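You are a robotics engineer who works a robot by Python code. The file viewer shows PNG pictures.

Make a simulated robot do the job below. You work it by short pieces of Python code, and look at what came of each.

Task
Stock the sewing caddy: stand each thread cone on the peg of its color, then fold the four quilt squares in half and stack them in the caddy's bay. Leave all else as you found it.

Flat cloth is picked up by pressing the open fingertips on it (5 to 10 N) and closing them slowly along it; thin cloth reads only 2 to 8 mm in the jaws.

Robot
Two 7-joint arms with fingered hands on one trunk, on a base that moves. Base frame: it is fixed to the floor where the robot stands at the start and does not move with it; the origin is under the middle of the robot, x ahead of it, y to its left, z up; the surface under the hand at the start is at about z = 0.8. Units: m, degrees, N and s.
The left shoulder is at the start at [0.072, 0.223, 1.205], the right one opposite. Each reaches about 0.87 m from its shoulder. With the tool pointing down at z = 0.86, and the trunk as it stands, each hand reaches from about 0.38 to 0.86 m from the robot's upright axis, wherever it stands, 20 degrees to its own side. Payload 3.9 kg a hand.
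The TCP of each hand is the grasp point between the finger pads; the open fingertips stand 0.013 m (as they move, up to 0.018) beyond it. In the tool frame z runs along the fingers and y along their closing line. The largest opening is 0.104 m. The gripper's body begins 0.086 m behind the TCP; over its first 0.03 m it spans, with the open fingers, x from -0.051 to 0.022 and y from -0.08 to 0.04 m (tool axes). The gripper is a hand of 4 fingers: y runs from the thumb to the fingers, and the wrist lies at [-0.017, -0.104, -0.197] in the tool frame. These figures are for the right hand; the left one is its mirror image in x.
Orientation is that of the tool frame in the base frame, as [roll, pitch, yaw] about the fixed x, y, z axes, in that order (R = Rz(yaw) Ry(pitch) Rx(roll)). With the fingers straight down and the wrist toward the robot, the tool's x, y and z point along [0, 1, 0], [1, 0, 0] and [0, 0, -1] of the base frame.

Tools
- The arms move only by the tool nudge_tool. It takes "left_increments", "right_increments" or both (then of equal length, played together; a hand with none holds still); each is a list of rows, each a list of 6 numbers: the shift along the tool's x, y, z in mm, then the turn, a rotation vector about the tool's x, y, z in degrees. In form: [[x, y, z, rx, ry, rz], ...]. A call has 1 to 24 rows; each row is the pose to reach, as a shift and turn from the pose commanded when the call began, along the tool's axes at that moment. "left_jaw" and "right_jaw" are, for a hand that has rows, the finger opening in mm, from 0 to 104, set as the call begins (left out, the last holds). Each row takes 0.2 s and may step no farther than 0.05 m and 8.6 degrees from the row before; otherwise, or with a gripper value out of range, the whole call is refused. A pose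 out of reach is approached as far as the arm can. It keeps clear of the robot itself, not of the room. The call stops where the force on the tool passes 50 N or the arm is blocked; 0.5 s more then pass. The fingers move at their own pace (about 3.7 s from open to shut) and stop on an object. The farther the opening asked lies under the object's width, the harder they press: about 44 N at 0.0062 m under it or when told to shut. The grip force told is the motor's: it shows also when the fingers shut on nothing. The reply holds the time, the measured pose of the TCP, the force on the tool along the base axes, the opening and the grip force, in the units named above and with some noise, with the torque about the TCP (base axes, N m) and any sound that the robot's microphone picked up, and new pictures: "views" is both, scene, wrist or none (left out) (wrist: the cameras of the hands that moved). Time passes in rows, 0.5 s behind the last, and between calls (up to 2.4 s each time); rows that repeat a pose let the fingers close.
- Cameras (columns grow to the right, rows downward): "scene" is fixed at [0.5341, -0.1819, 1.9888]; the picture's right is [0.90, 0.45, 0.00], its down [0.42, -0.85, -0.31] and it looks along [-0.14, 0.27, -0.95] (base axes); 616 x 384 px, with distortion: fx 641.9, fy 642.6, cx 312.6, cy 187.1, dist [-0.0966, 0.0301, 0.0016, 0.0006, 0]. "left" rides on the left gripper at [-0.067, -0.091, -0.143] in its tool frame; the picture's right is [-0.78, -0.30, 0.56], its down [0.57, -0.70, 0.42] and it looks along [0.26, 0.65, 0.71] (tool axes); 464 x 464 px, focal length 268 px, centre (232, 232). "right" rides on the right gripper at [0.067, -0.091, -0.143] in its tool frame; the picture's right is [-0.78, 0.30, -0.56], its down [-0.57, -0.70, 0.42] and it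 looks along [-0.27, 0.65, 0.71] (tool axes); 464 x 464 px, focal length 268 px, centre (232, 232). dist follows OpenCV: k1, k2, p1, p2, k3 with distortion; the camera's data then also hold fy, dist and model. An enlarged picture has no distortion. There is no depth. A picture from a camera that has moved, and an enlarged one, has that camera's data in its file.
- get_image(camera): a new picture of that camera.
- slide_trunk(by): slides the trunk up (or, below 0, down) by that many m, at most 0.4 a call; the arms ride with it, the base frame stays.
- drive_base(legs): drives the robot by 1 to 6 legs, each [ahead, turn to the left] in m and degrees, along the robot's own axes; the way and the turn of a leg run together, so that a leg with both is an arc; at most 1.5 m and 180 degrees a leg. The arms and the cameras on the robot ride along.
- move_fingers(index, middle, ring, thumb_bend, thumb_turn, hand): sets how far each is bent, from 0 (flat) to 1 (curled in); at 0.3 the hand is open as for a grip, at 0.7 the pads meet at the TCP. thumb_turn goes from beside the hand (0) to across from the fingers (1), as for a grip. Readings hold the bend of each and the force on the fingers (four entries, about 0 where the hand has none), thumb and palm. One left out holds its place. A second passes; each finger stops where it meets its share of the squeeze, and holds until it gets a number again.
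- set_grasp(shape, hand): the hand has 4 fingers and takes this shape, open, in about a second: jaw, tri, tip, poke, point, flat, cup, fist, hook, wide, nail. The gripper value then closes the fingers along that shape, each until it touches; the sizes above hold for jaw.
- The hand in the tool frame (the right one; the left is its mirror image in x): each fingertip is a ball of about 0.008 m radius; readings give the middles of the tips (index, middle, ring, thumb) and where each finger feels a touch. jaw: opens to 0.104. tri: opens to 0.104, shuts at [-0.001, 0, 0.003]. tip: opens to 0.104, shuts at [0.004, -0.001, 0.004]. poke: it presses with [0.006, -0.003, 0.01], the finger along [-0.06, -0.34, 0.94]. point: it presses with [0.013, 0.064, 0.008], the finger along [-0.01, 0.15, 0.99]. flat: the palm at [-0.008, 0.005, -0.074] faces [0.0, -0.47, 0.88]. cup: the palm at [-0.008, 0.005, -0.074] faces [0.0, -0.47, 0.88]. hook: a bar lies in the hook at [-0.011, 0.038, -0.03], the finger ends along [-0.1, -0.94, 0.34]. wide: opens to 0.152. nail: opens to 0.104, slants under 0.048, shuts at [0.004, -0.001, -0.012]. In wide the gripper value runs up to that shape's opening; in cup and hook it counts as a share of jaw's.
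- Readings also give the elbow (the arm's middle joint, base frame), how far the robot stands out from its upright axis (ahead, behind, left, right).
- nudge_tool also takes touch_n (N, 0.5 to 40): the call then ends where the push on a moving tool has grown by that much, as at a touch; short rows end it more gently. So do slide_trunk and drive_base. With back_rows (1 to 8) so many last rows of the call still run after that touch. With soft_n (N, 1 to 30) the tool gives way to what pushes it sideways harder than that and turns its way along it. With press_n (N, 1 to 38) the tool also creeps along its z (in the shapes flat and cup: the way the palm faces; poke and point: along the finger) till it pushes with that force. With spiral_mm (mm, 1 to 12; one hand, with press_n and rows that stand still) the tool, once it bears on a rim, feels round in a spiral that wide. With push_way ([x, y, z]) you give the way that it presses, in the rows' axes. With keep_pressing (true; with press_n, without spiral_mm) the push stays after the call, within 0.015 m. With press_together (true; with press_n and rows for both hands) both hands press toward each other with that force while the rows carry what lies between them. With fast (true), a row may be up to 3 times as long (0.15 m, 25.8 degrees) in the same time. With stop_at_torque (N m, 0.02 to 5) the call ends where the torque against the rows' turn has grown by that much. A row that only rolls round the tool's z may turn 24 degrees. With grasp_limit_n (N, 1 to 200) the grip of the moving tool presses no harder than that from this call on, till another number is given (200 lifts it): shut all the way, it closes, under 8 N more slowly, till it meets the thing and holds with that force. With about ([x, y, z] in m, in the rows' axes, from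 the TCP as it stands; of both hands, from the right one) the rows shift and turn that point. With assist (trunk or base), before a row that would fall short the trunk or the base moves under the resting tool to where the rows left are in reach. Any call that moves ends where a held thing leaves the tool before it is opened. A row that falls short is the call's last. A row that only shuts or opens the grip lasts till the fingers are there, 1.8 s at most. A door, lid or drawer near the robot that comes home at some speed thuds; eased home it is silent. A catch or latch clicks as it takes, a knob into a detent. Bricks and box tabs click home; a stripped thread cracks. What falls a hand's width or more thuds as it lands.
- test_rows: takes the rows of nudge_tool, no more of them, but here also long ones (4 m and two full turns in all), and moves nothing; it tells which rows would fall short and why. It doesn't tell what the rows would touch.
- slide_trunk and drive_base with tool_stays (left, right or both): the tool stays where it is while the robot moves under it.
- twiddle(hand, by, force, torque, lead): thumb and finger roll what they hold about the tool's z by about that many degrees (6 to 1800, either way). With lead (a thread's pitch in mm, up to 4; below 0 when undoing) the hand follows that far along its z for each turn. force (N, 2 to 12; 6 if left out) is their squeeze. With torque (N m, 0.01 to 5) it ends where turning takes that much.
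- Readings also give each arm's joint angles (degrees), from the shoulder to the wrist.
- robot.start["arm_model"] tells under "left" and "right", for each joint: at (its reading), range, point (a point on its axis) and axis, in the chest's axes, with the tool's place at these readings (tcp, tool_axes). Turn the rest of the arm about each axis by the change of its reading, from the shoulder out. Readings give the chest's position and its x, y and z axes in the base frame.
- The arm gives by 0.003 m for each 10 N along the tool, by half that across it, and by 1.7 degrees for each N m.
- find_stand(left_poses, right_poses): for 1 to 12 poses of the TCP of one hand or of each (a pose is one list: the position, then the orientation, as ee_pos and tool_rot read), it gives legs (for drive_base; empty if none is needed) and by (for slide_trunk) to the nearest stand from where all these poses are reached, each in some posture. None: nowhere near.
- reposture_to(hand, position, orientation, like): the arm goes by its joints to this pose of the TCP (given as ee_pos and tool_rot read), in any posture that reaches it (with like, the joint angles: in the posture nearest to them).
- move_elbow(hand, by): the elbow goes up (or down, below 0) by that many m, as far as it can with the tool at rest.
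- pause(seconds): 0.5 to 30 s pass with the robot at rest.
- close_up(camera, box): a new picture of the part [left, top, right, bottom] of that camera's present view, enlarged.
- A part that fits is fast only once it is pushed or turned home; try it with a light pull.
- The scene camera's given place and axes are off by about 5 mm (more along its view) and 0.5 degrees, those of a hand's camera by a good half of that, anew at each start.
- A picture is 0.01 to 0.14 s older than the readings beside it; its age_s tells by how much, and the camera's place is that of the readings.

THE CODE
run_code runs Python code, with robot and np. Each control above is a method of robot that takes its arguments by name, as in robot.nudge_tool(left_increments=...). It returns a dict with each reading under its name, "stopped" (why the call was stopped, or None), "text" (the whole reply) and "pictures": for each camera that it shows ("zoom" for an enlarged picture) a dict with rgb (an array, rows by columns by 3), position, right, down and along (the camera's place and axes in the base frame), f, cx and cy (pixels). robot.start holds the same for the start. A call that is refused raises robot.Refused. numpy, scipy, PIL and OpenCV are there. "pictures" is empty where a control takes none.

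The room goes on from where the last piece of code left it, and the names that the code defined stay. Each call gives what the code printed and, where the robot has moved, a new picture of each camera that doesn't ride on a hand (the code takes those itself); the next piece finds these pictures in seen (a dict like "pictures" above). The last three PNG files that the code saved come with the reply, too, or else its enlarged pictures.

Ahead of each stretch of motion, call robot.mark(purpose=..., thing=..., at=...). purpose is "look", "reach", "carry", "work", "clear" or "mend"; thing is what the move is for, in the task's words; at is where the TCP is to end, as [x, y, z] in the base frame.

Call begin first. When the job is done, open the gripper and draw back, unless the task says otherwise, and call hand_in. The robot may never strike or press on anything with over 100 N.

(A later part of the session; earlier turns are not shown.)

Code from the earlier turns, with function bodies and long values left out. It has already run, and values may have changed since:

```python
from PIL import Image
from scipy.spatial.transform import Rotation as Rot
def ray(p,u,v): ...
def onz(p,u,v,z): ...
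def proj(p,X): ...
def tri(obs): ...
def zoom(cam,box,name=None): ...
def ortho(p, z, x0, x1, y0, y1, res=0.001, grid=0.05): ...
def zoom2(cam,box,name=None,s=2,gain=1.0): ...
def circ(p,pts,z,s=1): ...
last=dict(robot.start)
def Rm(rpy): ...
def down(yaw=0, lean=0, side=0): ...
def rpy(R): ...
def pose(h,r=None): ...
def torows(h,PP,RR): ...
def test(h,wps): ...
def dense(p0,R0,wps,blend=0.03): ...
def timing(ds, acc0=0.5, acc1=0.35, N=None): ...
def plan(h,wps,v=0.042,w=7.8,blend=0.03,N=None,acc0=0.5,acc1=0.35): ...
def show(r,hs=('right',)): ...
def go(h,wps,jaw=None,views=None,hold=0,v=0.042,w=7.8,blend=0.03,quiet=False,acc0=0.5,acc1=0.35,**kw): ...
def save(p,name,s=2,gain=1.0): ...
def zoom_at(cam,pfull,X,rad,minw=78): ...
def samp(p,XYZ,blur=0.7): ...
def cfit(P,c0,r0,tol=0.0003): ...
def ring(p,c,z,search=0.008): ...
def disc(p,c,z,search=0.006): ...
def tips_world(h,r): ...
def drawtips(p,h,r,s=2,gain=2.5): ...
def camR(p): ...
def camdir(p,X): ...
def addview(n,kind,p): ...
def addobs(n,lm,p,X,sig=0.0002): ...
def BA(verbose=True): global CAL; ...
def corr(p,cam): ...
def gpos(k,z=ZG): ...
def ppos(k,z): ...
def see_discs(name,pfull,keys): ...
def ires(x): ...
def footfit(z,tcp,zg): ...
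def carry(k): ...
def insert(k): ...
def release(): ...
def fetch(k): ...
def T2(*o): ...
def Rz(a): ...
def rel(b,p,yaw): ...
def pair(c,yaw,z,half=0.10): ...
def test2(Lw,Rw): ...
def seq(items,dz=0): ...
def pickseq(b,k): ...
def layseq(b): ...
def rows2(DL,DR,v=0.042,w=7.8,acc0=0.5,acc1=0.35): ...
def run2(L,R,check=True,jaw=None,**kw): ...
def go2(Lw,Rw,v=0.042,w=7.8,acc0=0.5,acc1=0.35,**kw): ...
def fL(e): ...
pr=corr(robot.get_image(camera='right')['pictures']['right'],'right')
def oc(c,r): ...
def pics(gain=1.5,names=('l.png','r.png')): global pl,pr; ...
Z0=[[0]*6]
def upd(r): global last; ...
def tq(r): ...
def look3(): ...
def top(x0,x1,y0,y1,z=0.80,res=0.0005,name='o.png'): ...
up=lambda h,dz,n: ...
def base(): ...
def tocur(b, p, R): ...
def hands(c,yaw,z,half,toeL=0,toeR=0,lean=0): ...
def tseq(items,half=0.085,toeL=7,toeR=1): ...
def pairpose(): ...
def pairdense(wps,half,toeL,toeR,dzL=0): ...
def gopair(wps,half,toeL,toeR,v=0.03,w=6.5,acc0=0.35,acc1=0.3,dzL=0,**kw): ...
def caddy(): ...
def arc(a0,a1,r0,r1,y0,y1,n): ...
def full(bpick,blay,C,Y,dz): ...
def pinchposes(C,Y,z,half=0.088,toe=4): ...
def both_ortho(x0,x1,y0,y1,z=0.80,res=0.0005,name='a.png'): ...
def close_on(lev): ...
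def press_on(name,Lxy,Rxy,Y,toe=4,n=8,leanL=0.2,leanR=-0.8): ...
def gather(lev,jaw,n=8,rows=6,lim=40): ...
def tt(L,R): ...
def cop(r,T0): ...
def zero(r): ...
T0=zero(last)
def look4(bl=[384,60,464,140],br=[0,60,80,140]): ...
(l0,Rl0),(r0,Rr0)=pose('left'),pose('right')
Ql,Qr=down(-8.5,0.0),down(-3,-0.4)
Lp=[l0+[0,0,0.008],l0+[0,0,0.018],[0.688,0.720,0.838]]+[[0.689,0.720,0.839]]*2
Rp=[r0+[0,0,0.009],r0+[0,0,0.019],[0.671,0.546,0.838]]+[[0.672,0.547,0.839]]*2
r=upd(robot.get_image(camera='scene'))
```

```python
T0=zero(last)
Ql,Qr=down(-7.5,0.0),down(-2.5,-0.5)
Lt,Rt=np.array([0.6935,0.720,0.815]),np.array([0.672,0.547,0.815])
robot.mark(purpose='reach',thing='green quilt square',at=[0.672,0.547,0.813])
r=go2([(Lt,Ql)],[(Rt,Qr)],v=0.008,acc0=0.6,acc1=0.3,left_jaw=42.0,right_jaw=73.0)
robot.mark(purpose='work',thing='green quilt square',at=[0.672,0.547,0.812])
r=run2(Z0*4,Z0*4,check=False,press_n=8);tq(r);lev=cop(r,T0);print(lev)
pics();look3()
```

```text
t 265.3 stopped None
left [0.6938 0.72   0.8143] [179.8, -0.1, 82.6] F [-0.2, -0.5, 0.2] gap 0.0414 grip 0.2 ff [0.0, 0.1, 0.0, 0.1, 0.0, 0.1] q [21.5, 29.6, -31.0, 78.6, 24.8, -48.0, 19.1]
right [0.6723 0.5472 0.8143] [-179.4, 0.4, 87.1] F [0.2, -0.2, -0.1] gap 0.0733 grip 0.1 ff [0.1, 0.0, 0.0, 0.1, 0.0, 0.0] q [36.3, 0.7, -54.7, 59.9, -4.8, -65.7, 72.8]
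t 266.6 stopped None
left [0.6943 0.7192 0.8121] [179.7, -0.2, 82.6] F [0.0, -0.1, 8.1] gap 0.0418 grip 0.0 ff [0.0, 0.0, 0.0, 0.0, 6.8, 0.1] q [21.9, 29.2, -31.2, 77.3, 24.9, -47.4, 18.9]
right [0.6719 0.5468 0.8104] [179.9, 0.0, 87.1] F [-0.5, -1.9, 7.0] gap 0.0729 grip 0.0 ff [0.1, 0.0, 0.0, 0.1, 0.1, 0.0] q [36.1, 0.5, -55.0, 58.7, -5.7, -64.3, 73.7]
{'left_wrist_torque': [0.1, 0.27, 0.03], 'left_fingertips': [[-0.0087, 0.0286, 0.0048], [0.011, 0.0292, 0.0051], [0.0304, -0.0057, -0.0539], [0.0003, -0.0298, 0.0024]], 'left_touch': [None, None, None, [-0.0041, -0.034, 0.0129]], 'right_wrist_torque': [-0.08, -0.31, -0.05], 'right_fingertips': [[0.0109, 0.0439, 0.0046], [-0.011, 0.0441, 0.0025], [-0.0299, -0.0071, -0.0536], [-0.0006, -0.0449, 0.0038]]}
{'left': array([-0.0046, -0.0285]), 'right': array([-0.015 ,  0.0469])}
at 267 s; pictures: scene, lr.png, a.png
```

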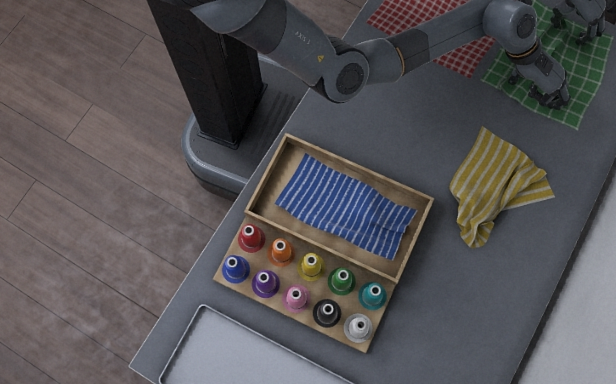

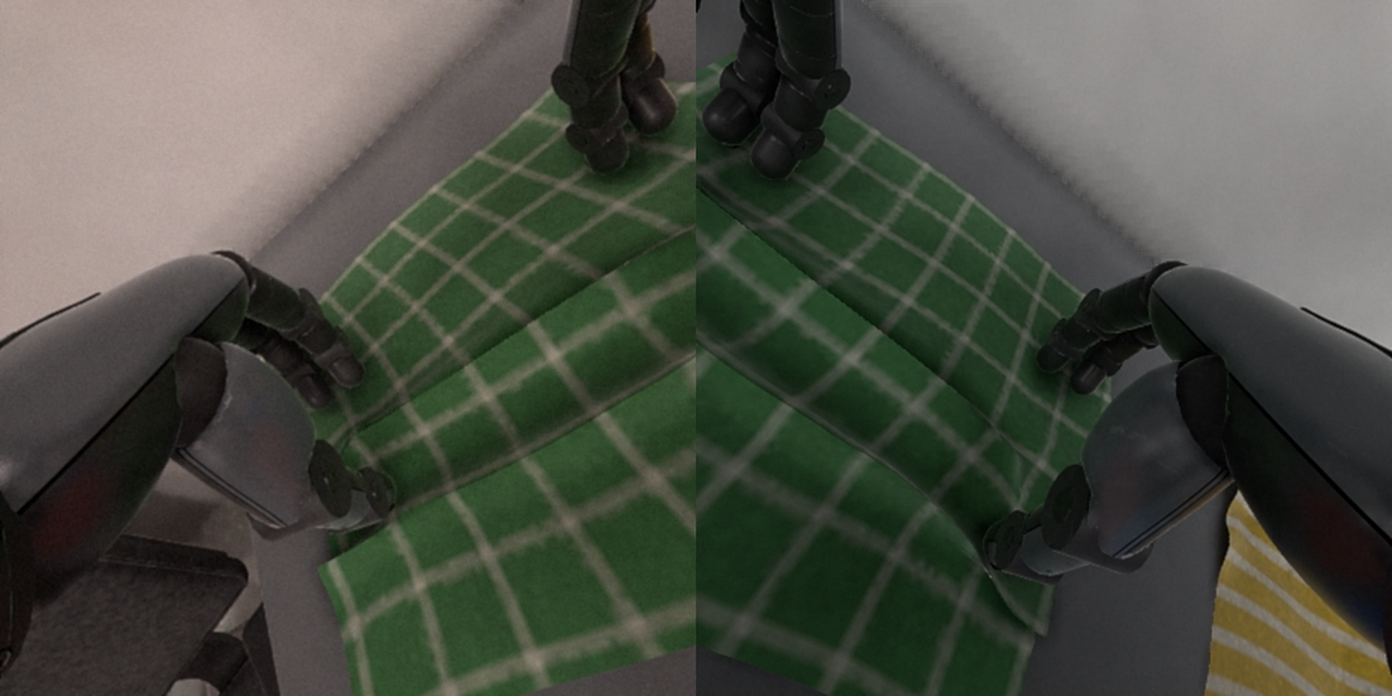

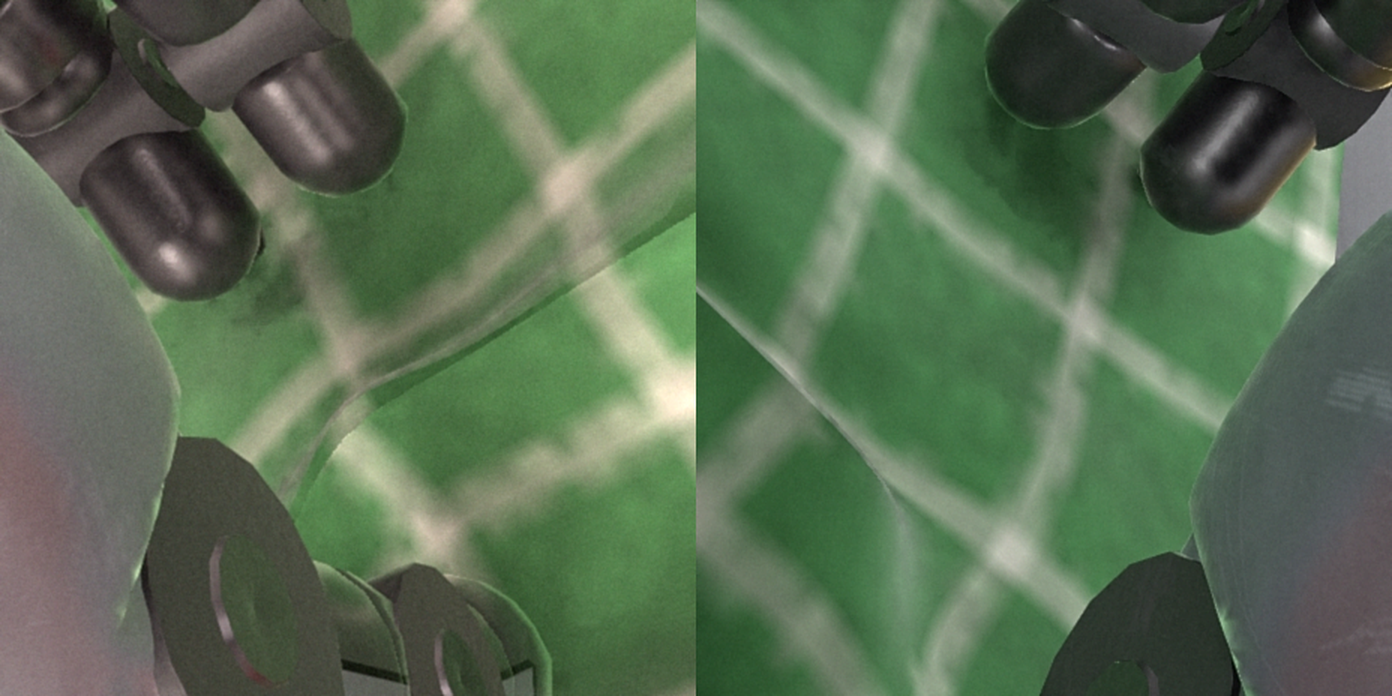

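```python
r=run2([[0,0,0,0.65,0,0]]*2,[[0,0,0,-0.6,0,0]]*2,check=False,press_n=10);tq(r);lev=cop(r,T0);print(lev)
```

```text
t 267.5 stopped None
left [0.6948 0.7191 0.8116] [-180.0, -0.1, 82.5] F [-0.2, 0.2, 7.9] gap 0.0433 grip 0.0 ff [0.0, 0.0, 0.1, 0.0, 2.8, 0.0] q [22.3, 29.1, -31.3, 76.8, 25.4, -47.6, 18.6]
right [0.6718 0.547  0.8109] [179.1, 0.1, 86.9] F [-0.2, -3.0, 11.0] gap 0.0733 grip 0.1 ff [0.0, 0.0, 0.0, 0.0, 0.1, 0.0] q [35.9, 0.5, -55.4, 58.8, -6.7, -64.2, 74.5]
{'left_wrist_torque': [0.12, 0.02, 0.01], 'left_fingertips': [[-0.0087, 0.0286, 0.0048], [0.0109, 0.0276, 0.0025], [0.0304, -0.0057, -0.0539], [0.0003, -0.0298, 0.0024]], 'left_touch': [None, None, None, [-0.003, -0.0339, 0.0125]], 'right_wrist_torque': [-0.06, -0.09, -0.07], 'right_fingertips': [[0.0109, 0.0439, 0.0046], [-0.0115, 0.0432, 0.0045], [-0.0299, -0.0071, -0.0536], [-0.0006, -0.0449, 0.0038]]}
{'left': array([0.0016, 0.003 ]), 'right': array([-0.0076,  0.0098])}
at 268 s; pictures: scene
```

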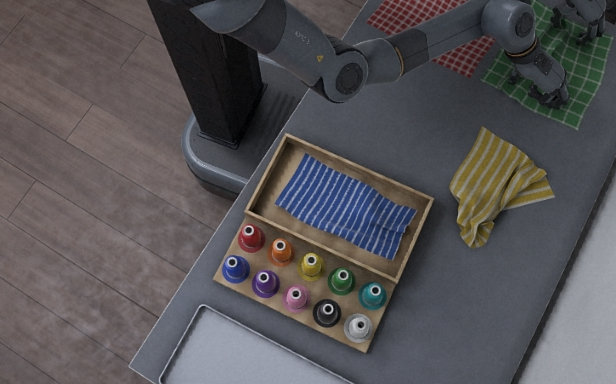

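```python
n=12
r=run2([[0,0,0,0.0,0,0]]*n,[[0,0,0,min(1.2,0.14*i),0,0] for i in range(n)],check=False,press_n=9,jaw=14,grasp_limit_n=40);tq(r);print(cop(r,T0))
pics();look3();look4([384,80,464,160],[0,80,80,160])
```

```text
t 272.1 stopped None
left [0.6957 0.7185 0.8112] [179.8, 0.0, 82.5] F [0.8, -1.2, 8.8] gap 0.0052 grip 0.7 ff [0.0, 0.0, 0.0, 0.1, 3.2, 0.1] q [22.2, 29.1, -31.3, 76.9, 25.3, -47.3, 18.7]
right [0.6727 0.548  0.8102] [-179.1, -0.2, 87.4] F [1.4, -0.1, 9.2] gap 0.0022 grip 0.7 ff [0.0, 0.0, 0.0, 0.1, 0.1, 0.1] q [36.5, 0.2, -54.4, 58.2, -4.4, -64.2, 72.5]
{'left_wrist_torque': [0.01, -0.04, 0.05], 'left_fingertips': [[-0.006, 0.0068, 0.0031], [0.0109, 0.0078, 0.0034], [0.0303, -0.0064, -0.0545], [0.0004, -0.0097, 0.0016]], 'left_touch': [None, None, None, [-0.0041, -0.013, 0.0113]], 'right_wrist_torque': [0.08, 0.01, 0.0], 'right_fingertips': [[0.0067, 0.0031, 0.0031], [-0.0108, 0.0016, 0.0027], [-0.0297, -0.0072, -0.0557], [0.0009, -0.0126, 0.0026]]}
{'left': array([-0.0086,  0.0097]), 'right': array([ 0.0016, -0.0017])}
at 272 s; pictures: scene, lr.png, a.png, b.png
```

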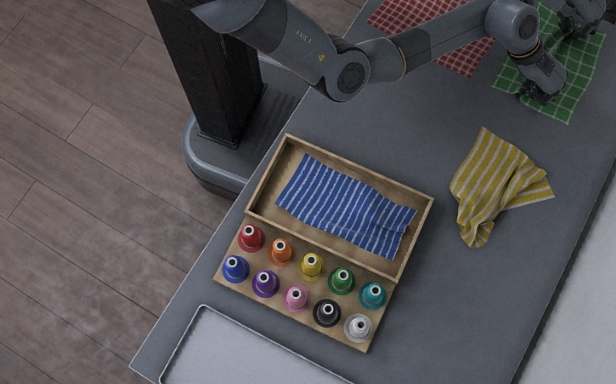

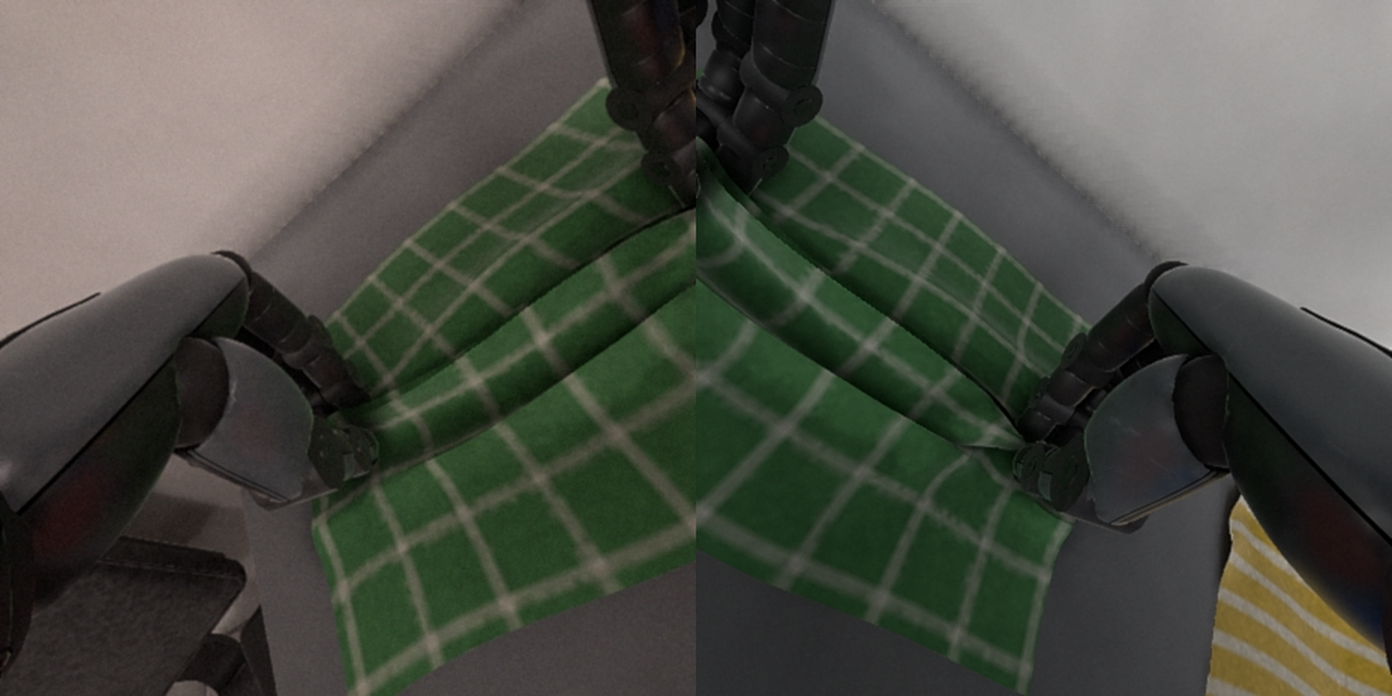

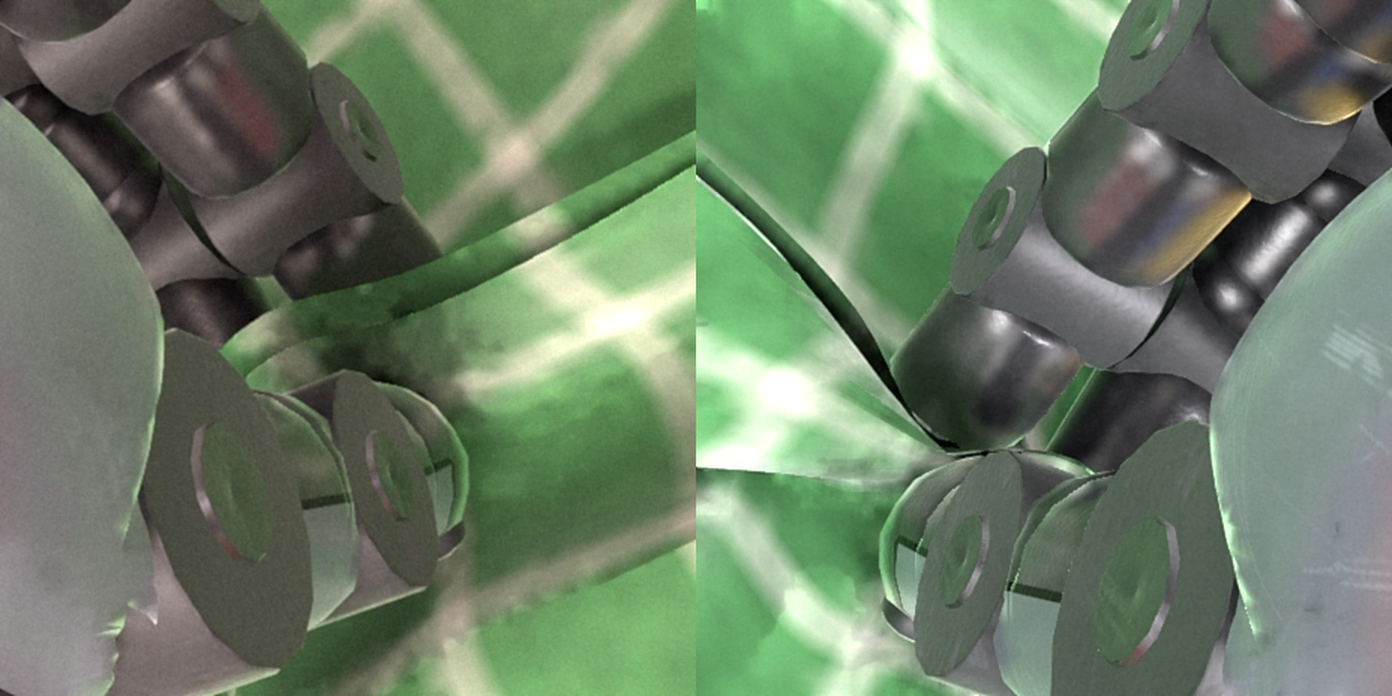

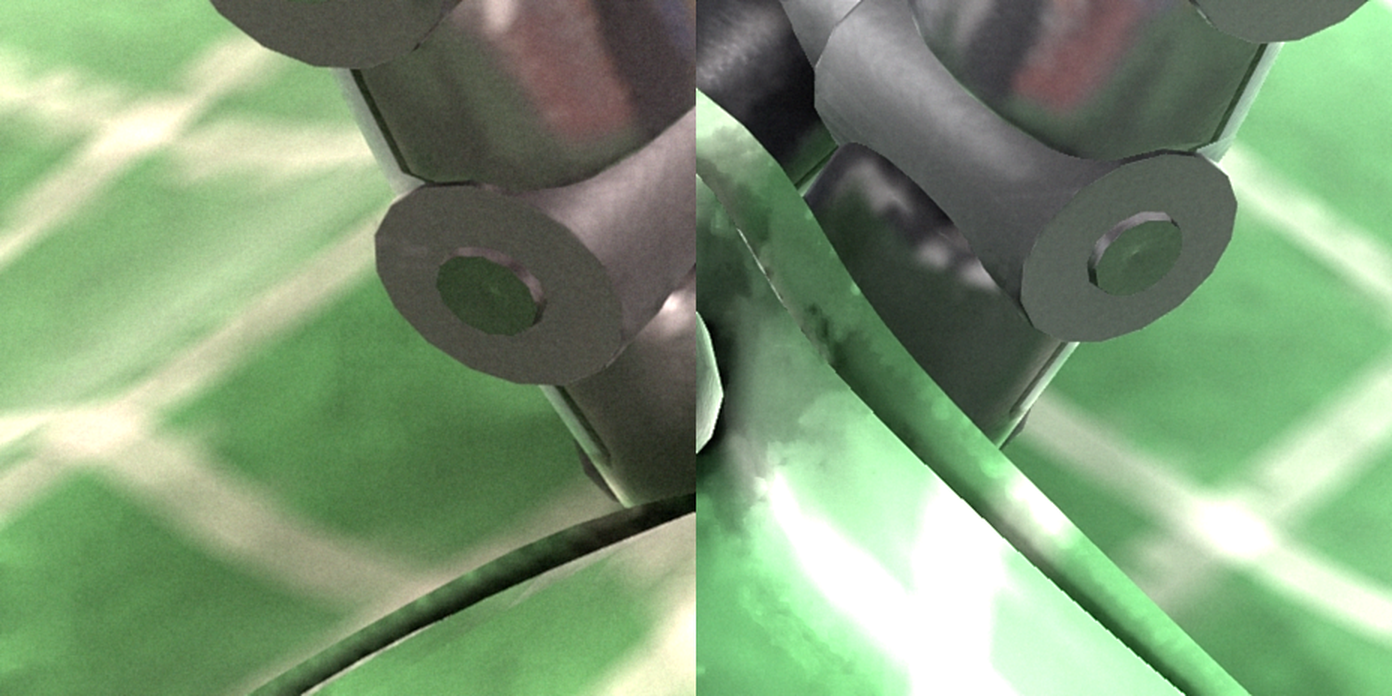

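```python
rows=[[0,0,-1,0,0,0],[0,0,-1.8,0,0,0],[0,0,-2,0,0,0],[0,0,-2,0,0,0]]
r=run2(rows,rows,check=False,jaw=0,grasp_limit_n=10);tq(r)
look3()
```

```text
t 273.3 stopped None
left [0.6957 0.7185 0.8113] [179.7, 0.0, 82.5] F [1.0, -1.7, 7.4] gap 0.0022 grip 10.0 ff [0.1, 0.1, 0.0, 0.0, 0.1, 0.0] q [22.1, 29.1, -31.2, 77.1, 25.2, -47.3, 18.7]
right [0.6722 0.5479 0.8109] [-179.0, -0.2, 87.4] F [1.3, 0.4, 6.8] gap 0.0 grip 9.5 ff [0.0, 0.1, 0.0, 0.0, 0.1, 0.1] q [36.3, 0.4, -54.3, 58.8, -4.4, -64.5, 72.4]
{'left_wrist_torque': [0.01, -0.1, 0.07], 'left_fingertips': [[-0.0073, 0.0068, 0.004], [0.011, 0.0046, 0.0032], [0.0303, -0.0052, -0.0635], [0.0002, -0.0087, 0.0025]], 'right_wrist_torque': [0.09, 0.01, 0.0], 'right_fingertips': [[0.0067, 0.0029, 0.0037], [-0.0117, 0.0003, 0.0028], [-0.0301, -0.0058, -0.0636], [0.0003, -0.0115, 0.0021]]}
at 273 s; pictures: scene, a.png
```

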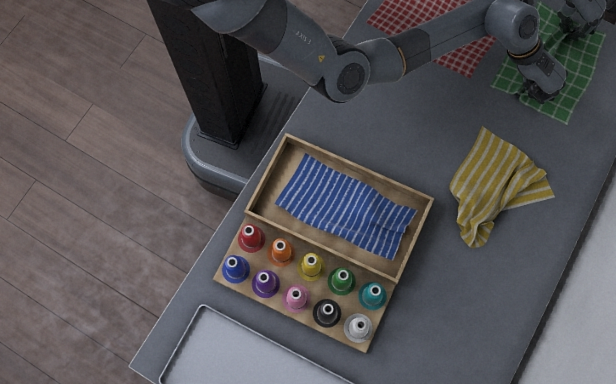

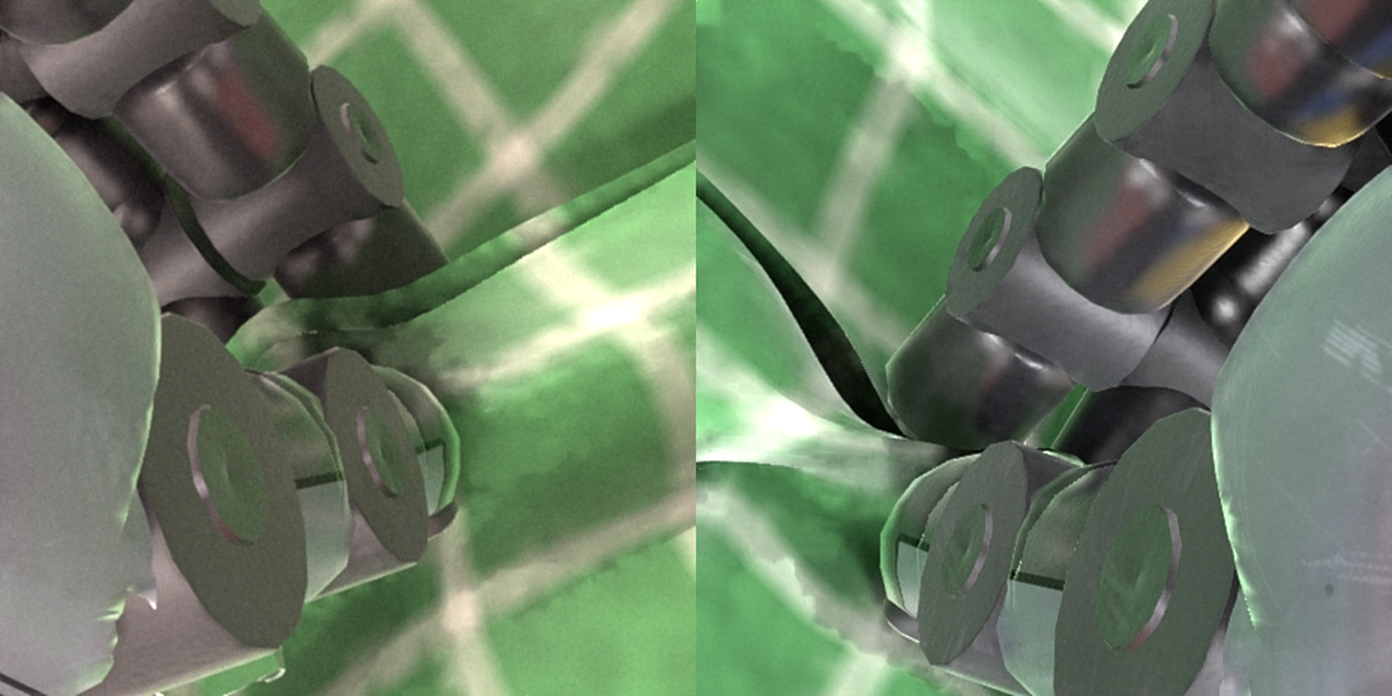

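```python
(l0,Rl0),(r0,Rr0)=pose('left'),pose('right')
robot.mark(purpose='carry',thing='green quilt square',at=[0.672,0.55,0.835])
hs=[0.004,0.009,0.015,0.021,0.027]
u=(l0-r0)*[1,1,0];u/=np.linalg.norm(u)
r=run2(torows('left',[l0+[0,0,h]-u*h*0.1 for h in hs],[Rl0]*5),torows('right',[r0+[0,0,h]+u*h*0.1 for h in hs],[Rr0]*5),check=False);tq(r)
pics();look3()
```

```text
t 274.7 stopped None
left [0.6936 0.7179 0.8331] [-179.6, -0.1, 82.6] F [-0.2, -0.5, 0.3] gap 0.0 grip 10.1 ff [0.1, 0.0, 0.0, 0.1, 0.0, 0.0] q [21.8, 30.5, -30.3, 81.6, 25.6, -51.6, 19.5]
right [0.672  0.5499 0.8339] [-178.7, 0.2, 87.4] F [0.0, -0.3, -0.3] gap 0.0 grip 9.7 ff [0.1, 0.0, 0.0, 0.0, 0.1, 0.1] q [36.4, 0.9, -52.9, 63.3, -3.9, -68.8, 70.3]
{'left_wrist_torque': [0.08, -0.01, 0.04], 'left_fingertips': [[-0.0073, 0.0068, 0.004], [0.011, 0.0046, 0.0032], [0.03, -0.0054, -0.0639], [-0.0001, -0.0064, 0.0019]], 'right_wrist_torque': [0.03, -0.02, 0.02], 'right_fingertips': [[0.0067, 0.0029, 0.0037], [-0.012, 0.0001, 0.0031], [-0.0301, -0.0051, -0.0641], [0.0005, -0.0118, 0.0014]]}
at 275 s; pictures: scene, lr.png, a.png
```

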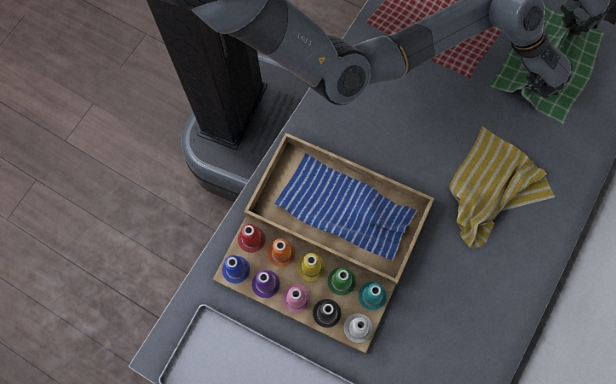

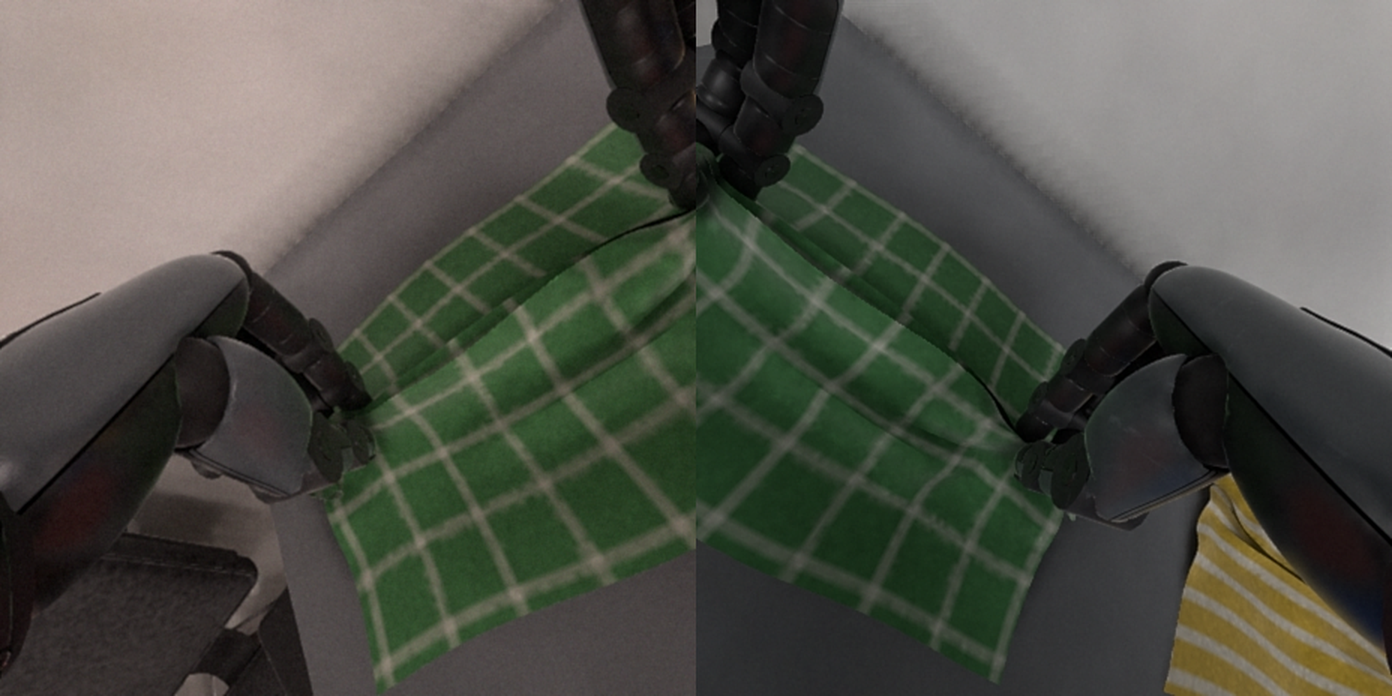

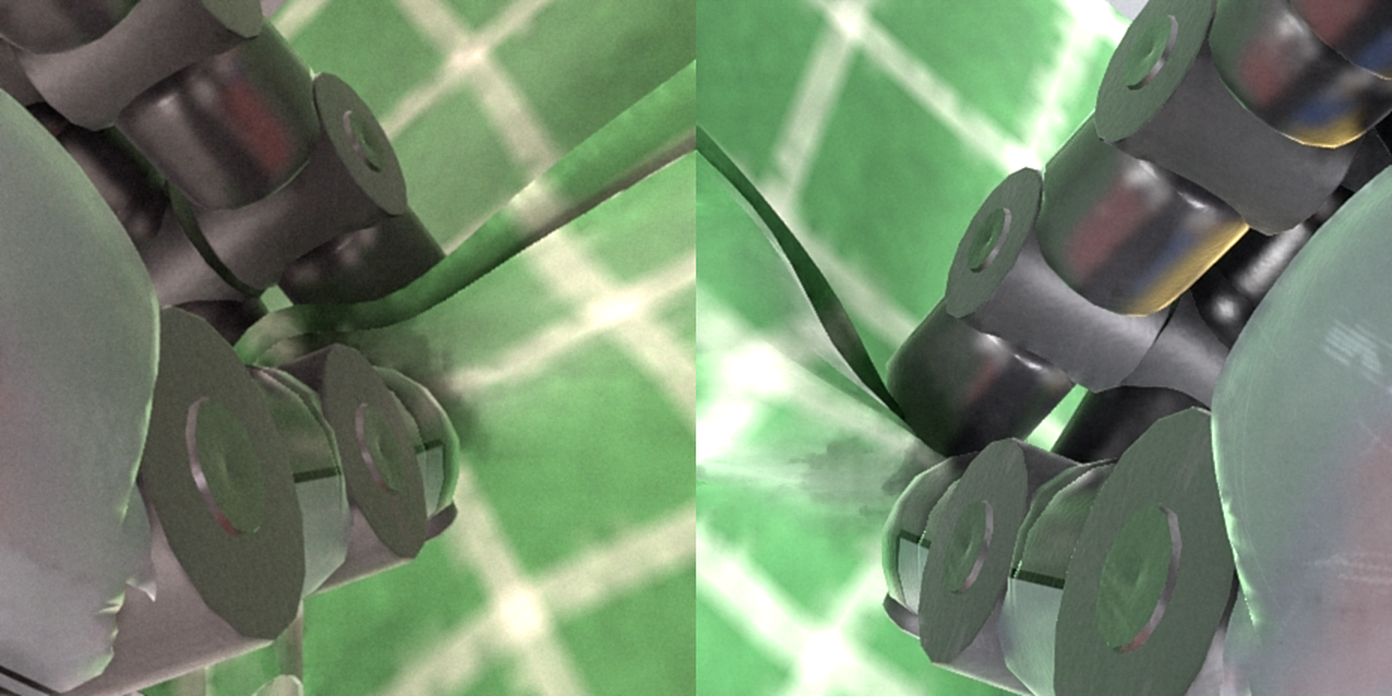

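```python
(l0,Rl0),(r0,Rr0)=pose('left'),pose('right')
robot.mark(purpose='work',thing='green quilt square',at=[0.665,0.552,0.94])
hs=[0.005,0.014,0.027,0.042,0.058,0.074,0.088,0.099,0.106]
r=run2(torows('left',[l0+[-0.06*h,0,h]-u*h*0.02 for h in hs],[Rl0]*len(hs)),torows('right',[r0+[-0.06*h,0,h]+u*h*0.02 for h in hs],[Rr0]*len(hs)));tq(r)
pics();look3()
```

```text
t 277.0 stopped None
left [0.6874 0.7148 0.9384] [-179.6, 0.0, 82.6] F [-0.2, -0.6, 0.3] gap 0.0 grip 9.7 ff [0.0, 0.1, 0.1, 0.0, 0.0, 0.0] q [23.0, 35.8, -25.4, 97.4, 29.8, -66.7, 21.8]
right [0.6666 0.5517 0.9396] [-178.7, 0.1, 87.3] F [0.0, -0.3, -0.4] gap 0.0 grip 9.7 ff [0.1, 0.1, 0.0, 0.0, 0.0, 0.0] q [45.6, 11.1, -57.9, 82.3, 10.0, -84.3, 73.9]
{'left_wrist_torque': [0.08, -0.02, 0.04], 'left_fingertips': [[-0.0073, 0.0068, 0.004], [0.011, 0.0046, 0.0032], [0.03, -0.0054, -0.0639], [-0.0001, -0.0064, 0.0019]], 'right_wrist_torque': [0.04, -0.03, 0.03], 'right_fingertips': [[0.0067, 0.0029, 0.0037], [-0.012, 0.0001, 0.0031], [-0.0301, -0.0051, -0.0641], [0.0005, -0.0118, 0.0014]]}
at 277 s; pictures: scene, lr.png, a.png
```

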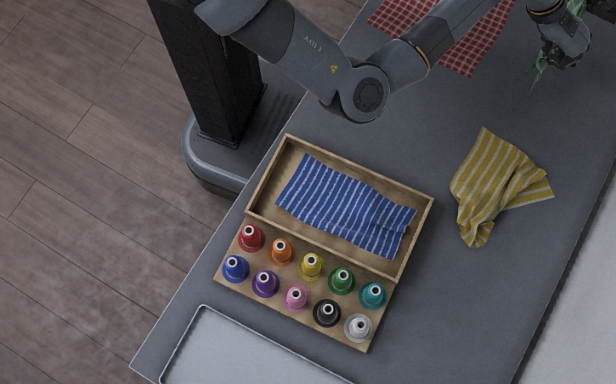

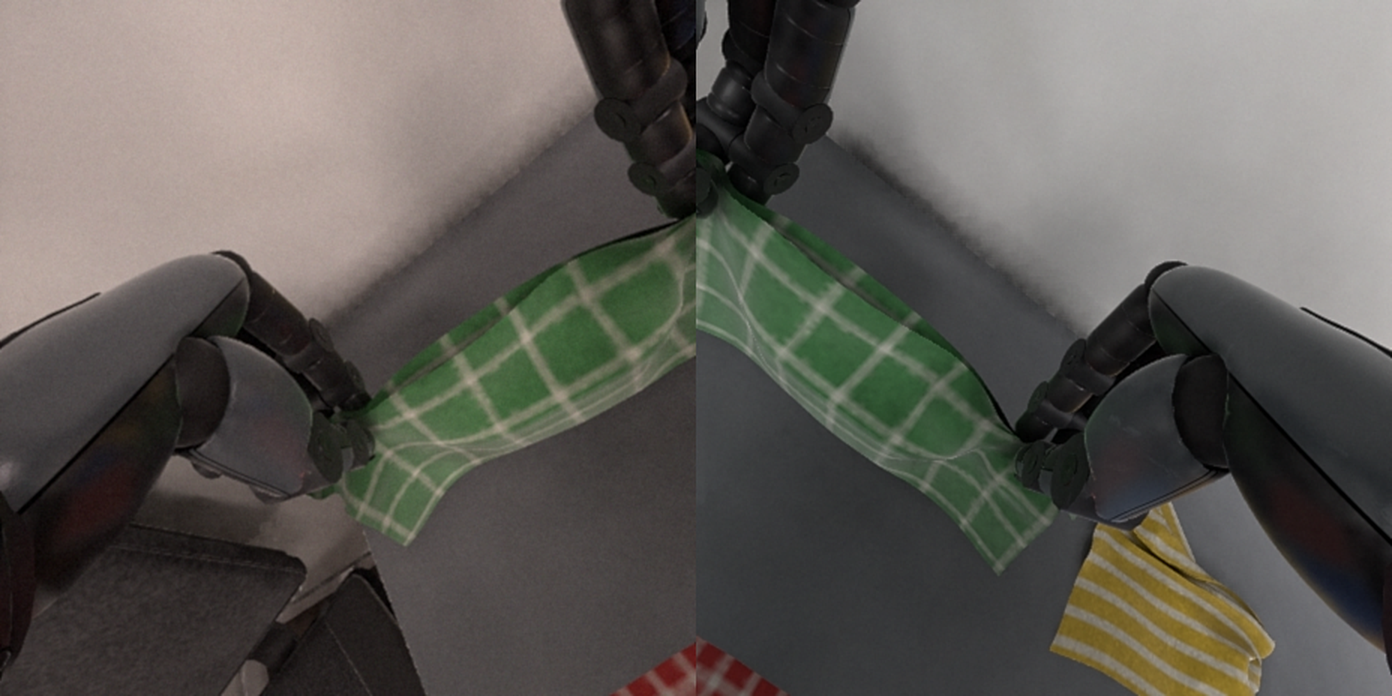

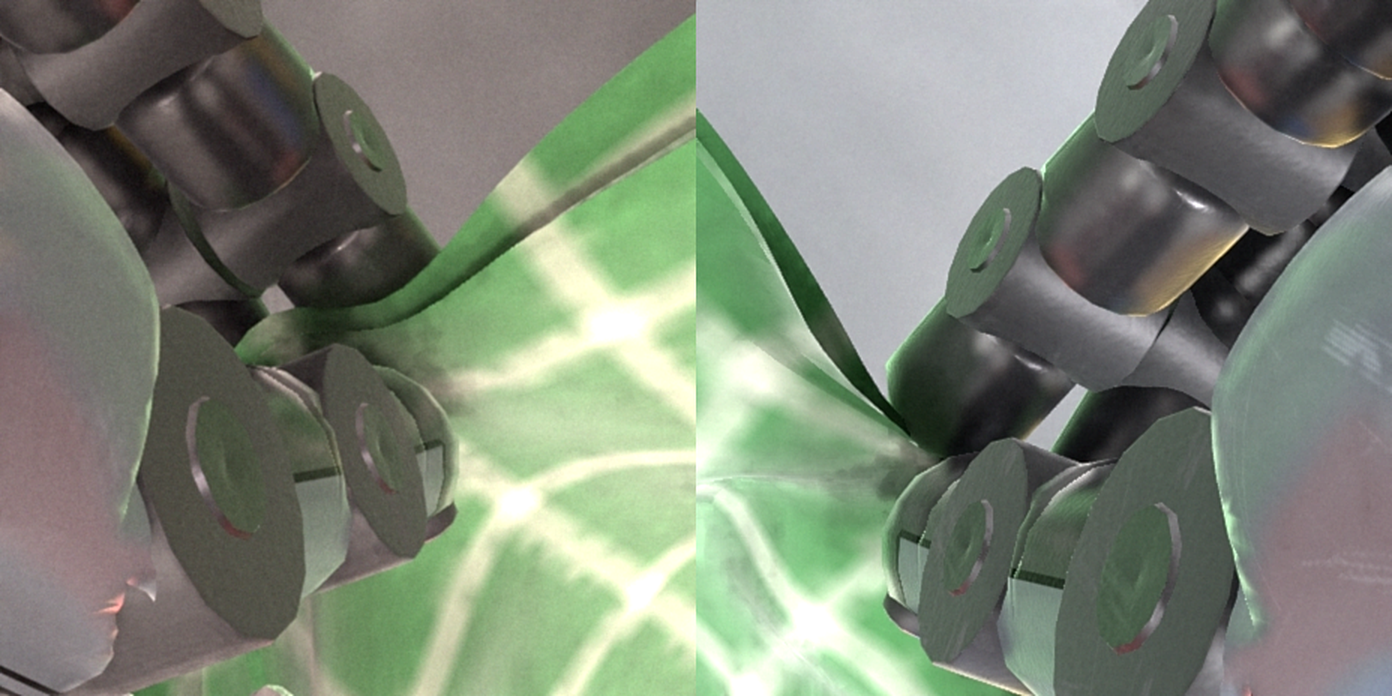

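```python
c0,y0,h0=pairpose();print(c0,y0,h0,base(),last['chest position'])
(l0,Rl0),(r0,Rr0)=pose('left'),pose('right')
oL=(Rz(-y0).apply(l0-c0),Rz(-y0)*Rl0);oR=(Rz(-y0).apply(r0-c0),Rz(-y0)*Rr0)
def rigid(c,yaw,o,lean=0):
    Q=Rz(yaw)*Rot.from_euler('y',-lean,degrees=True);return np.array(c)+Q.apply(o[0]),Q*o[1]
def testpath(b,wps):
    Lw=[tocur(b,*rigid(w[0],w[1],oL,*w[2:])) for w in wps];Rw=[tocur(b,*rigid(w[0],w[1],oR,*w[2:])) for w in wps]
    return test2(Lw,Rw)
wps=[((0.52,0.28,0.95),-60),((0.43,0.285,0.935),-82),((0.43,0.22,0.92),-89),((0.43,0.14,0.872),-89),((0.43,0.10,0.86),-89)]
b0=base()
for hd in (-28,-34,-40):
    print(hd,testpath([b0[0],b0[1],hd],wps))
```

```text
[0.677  0.6332 0.939 ] -7.2676503876821705 0.08221047682625374 [0.0725, 0.4435, 4.8] [0.0711, 0.4424, 1.2881]
-28 every row is in reach
-34 every row is in reach
-40 every row is in reach
at 277 s; pictures: scene
```

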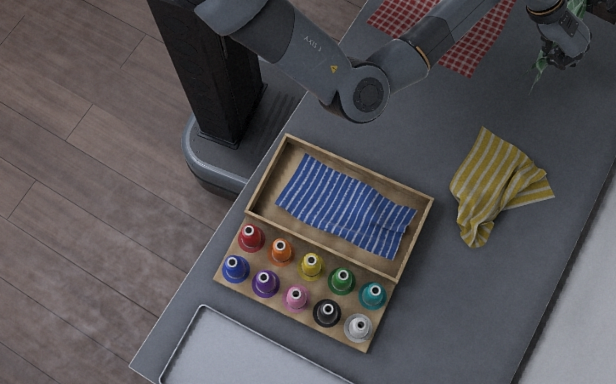

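```python
robot.mark(purpose='carry',thing='green quilt square',at=[0.63,0.20,0.94])
r=upd(robot.drive_base(legs=[[0,-34]]));show(r,('left','right'));print(base(),pairpose())
pics();look3()
```

```text
t 279.7 stopped None
left [0.7335 0.3183 0.9379] [-179.6, 0.0, 48.1] F [-0.4, -0.1, 0.3] gap 0.0 grip 10.4 ff [0.0, 0.1, 0.1, 0.0, 0.0, 0.0] q [23.0, 35.8, -25.4, 97.2, 29.7, -66.6, 21.7]
right [0.6235 0.1958 0.9393] [-178.7, 0.1, 52.9] F [-0.2, -0.4, -0.3] gap 0.0 grip 10.1 ff [0.0, 0.0, 0.0, 0.1, 0.0, 0.1] q [45.6, 11.0, -57.8, 82.3, 10.0, -84.3, 73.8]
[0.0681, 0.4423, -30.0] (array([0.6785, 0.2571, 0.9386]), np.float64(-41.92254460057561), np.float64(0.08231987913013479))
at 280 s; pictures: scene, lr.png, a.png
```

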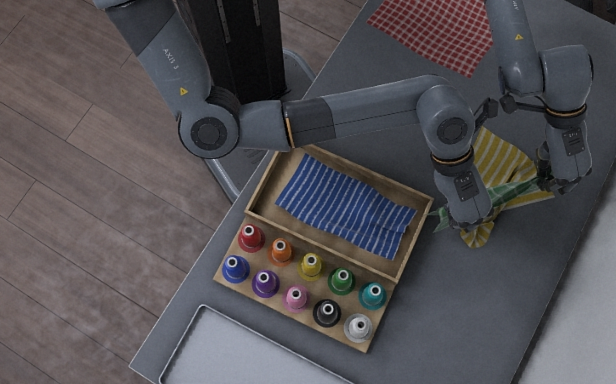

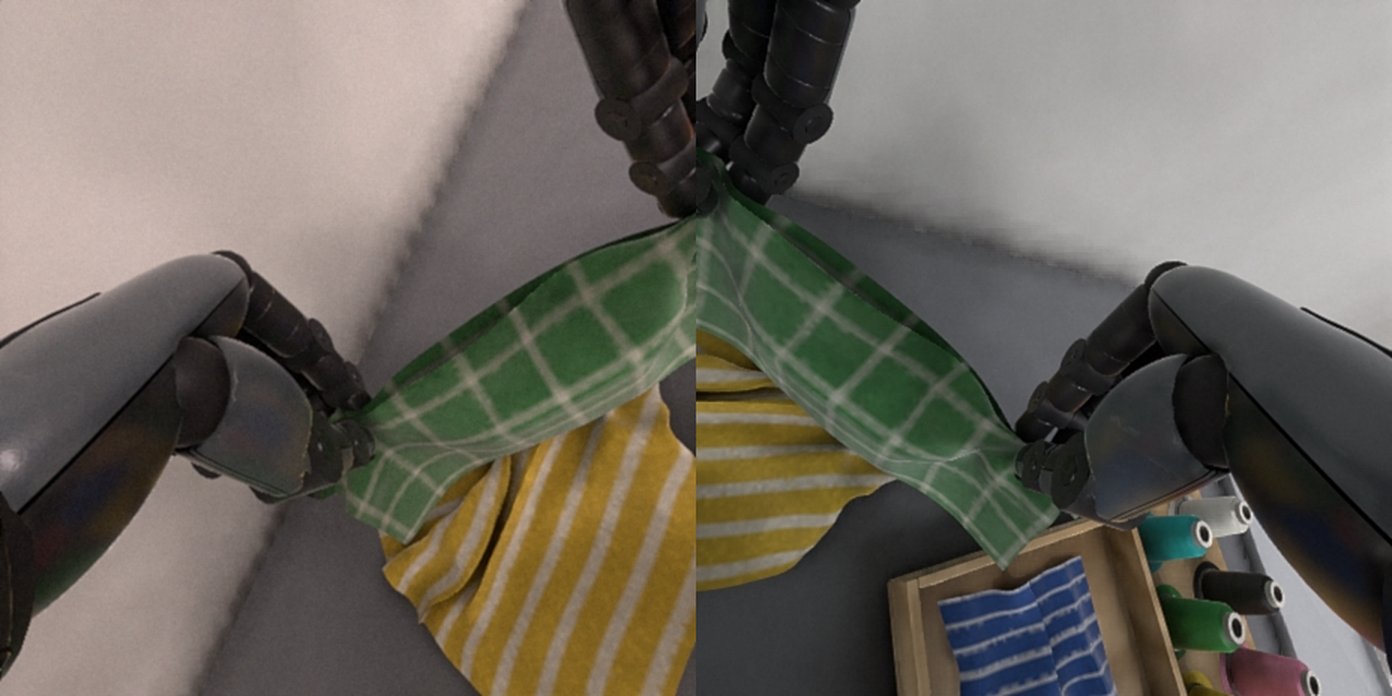

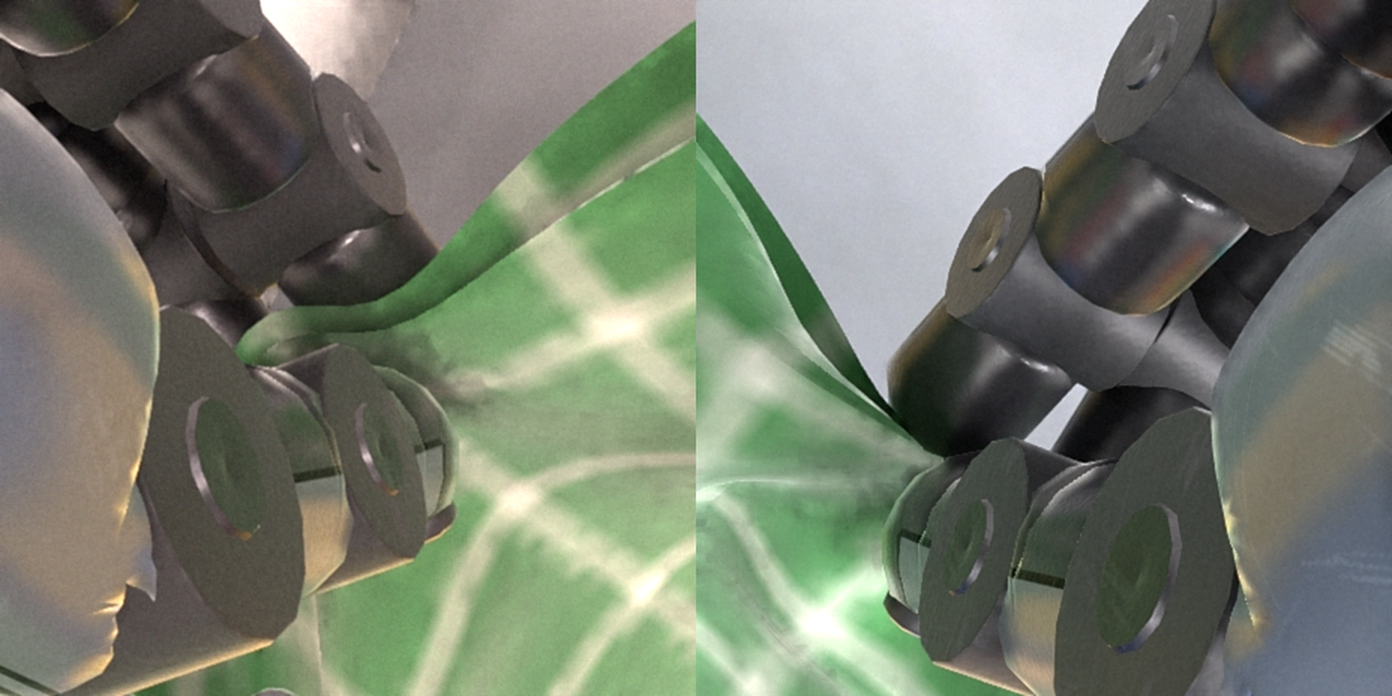

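```python
zs=corr(zoom2('scene',[415,150,585,256],'b.png',s=2,gain=1.5),'scene')
print(zs['rgb'].shape)
caddy()
```

```text
(385, 616, 3)
at 280 s; pictures: b.png
```

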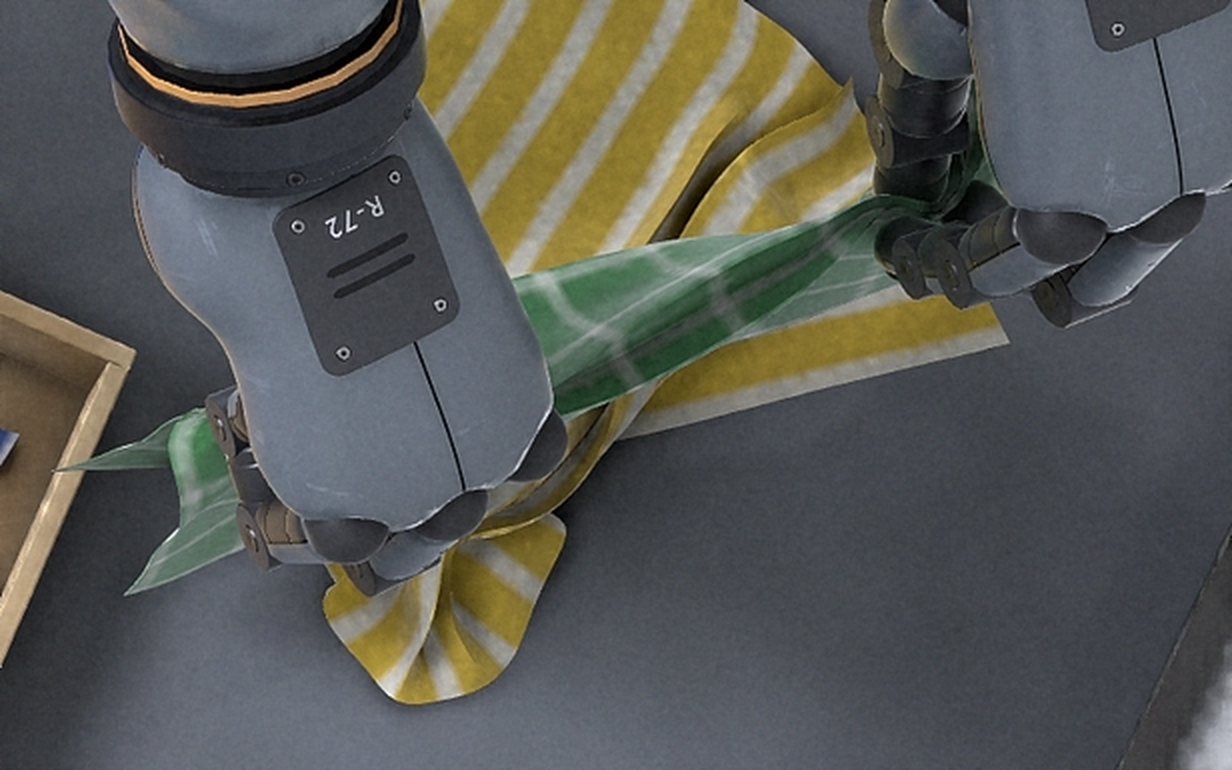

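```python
X,e=tri([(zs,52/2,469/2),(pr,(1005-696)/1.5,570/1.5)]);print(X,e,pose('right')[0]-X)
print(onz(zs,124/2,595/2,X[2]))
zc=top(0.22,0.64,0.0,0.30,0.812,0.0005)
```

```text
[0.5703 0.1854 0.8605] [np.float64(4.491491770157906e-05), np.float64(4.4914917701603535e-05)] [0.0532 0.0104 0.0788]
[0.6001 0.1629 0.8605]
at 280 s; pictures: o.png
```

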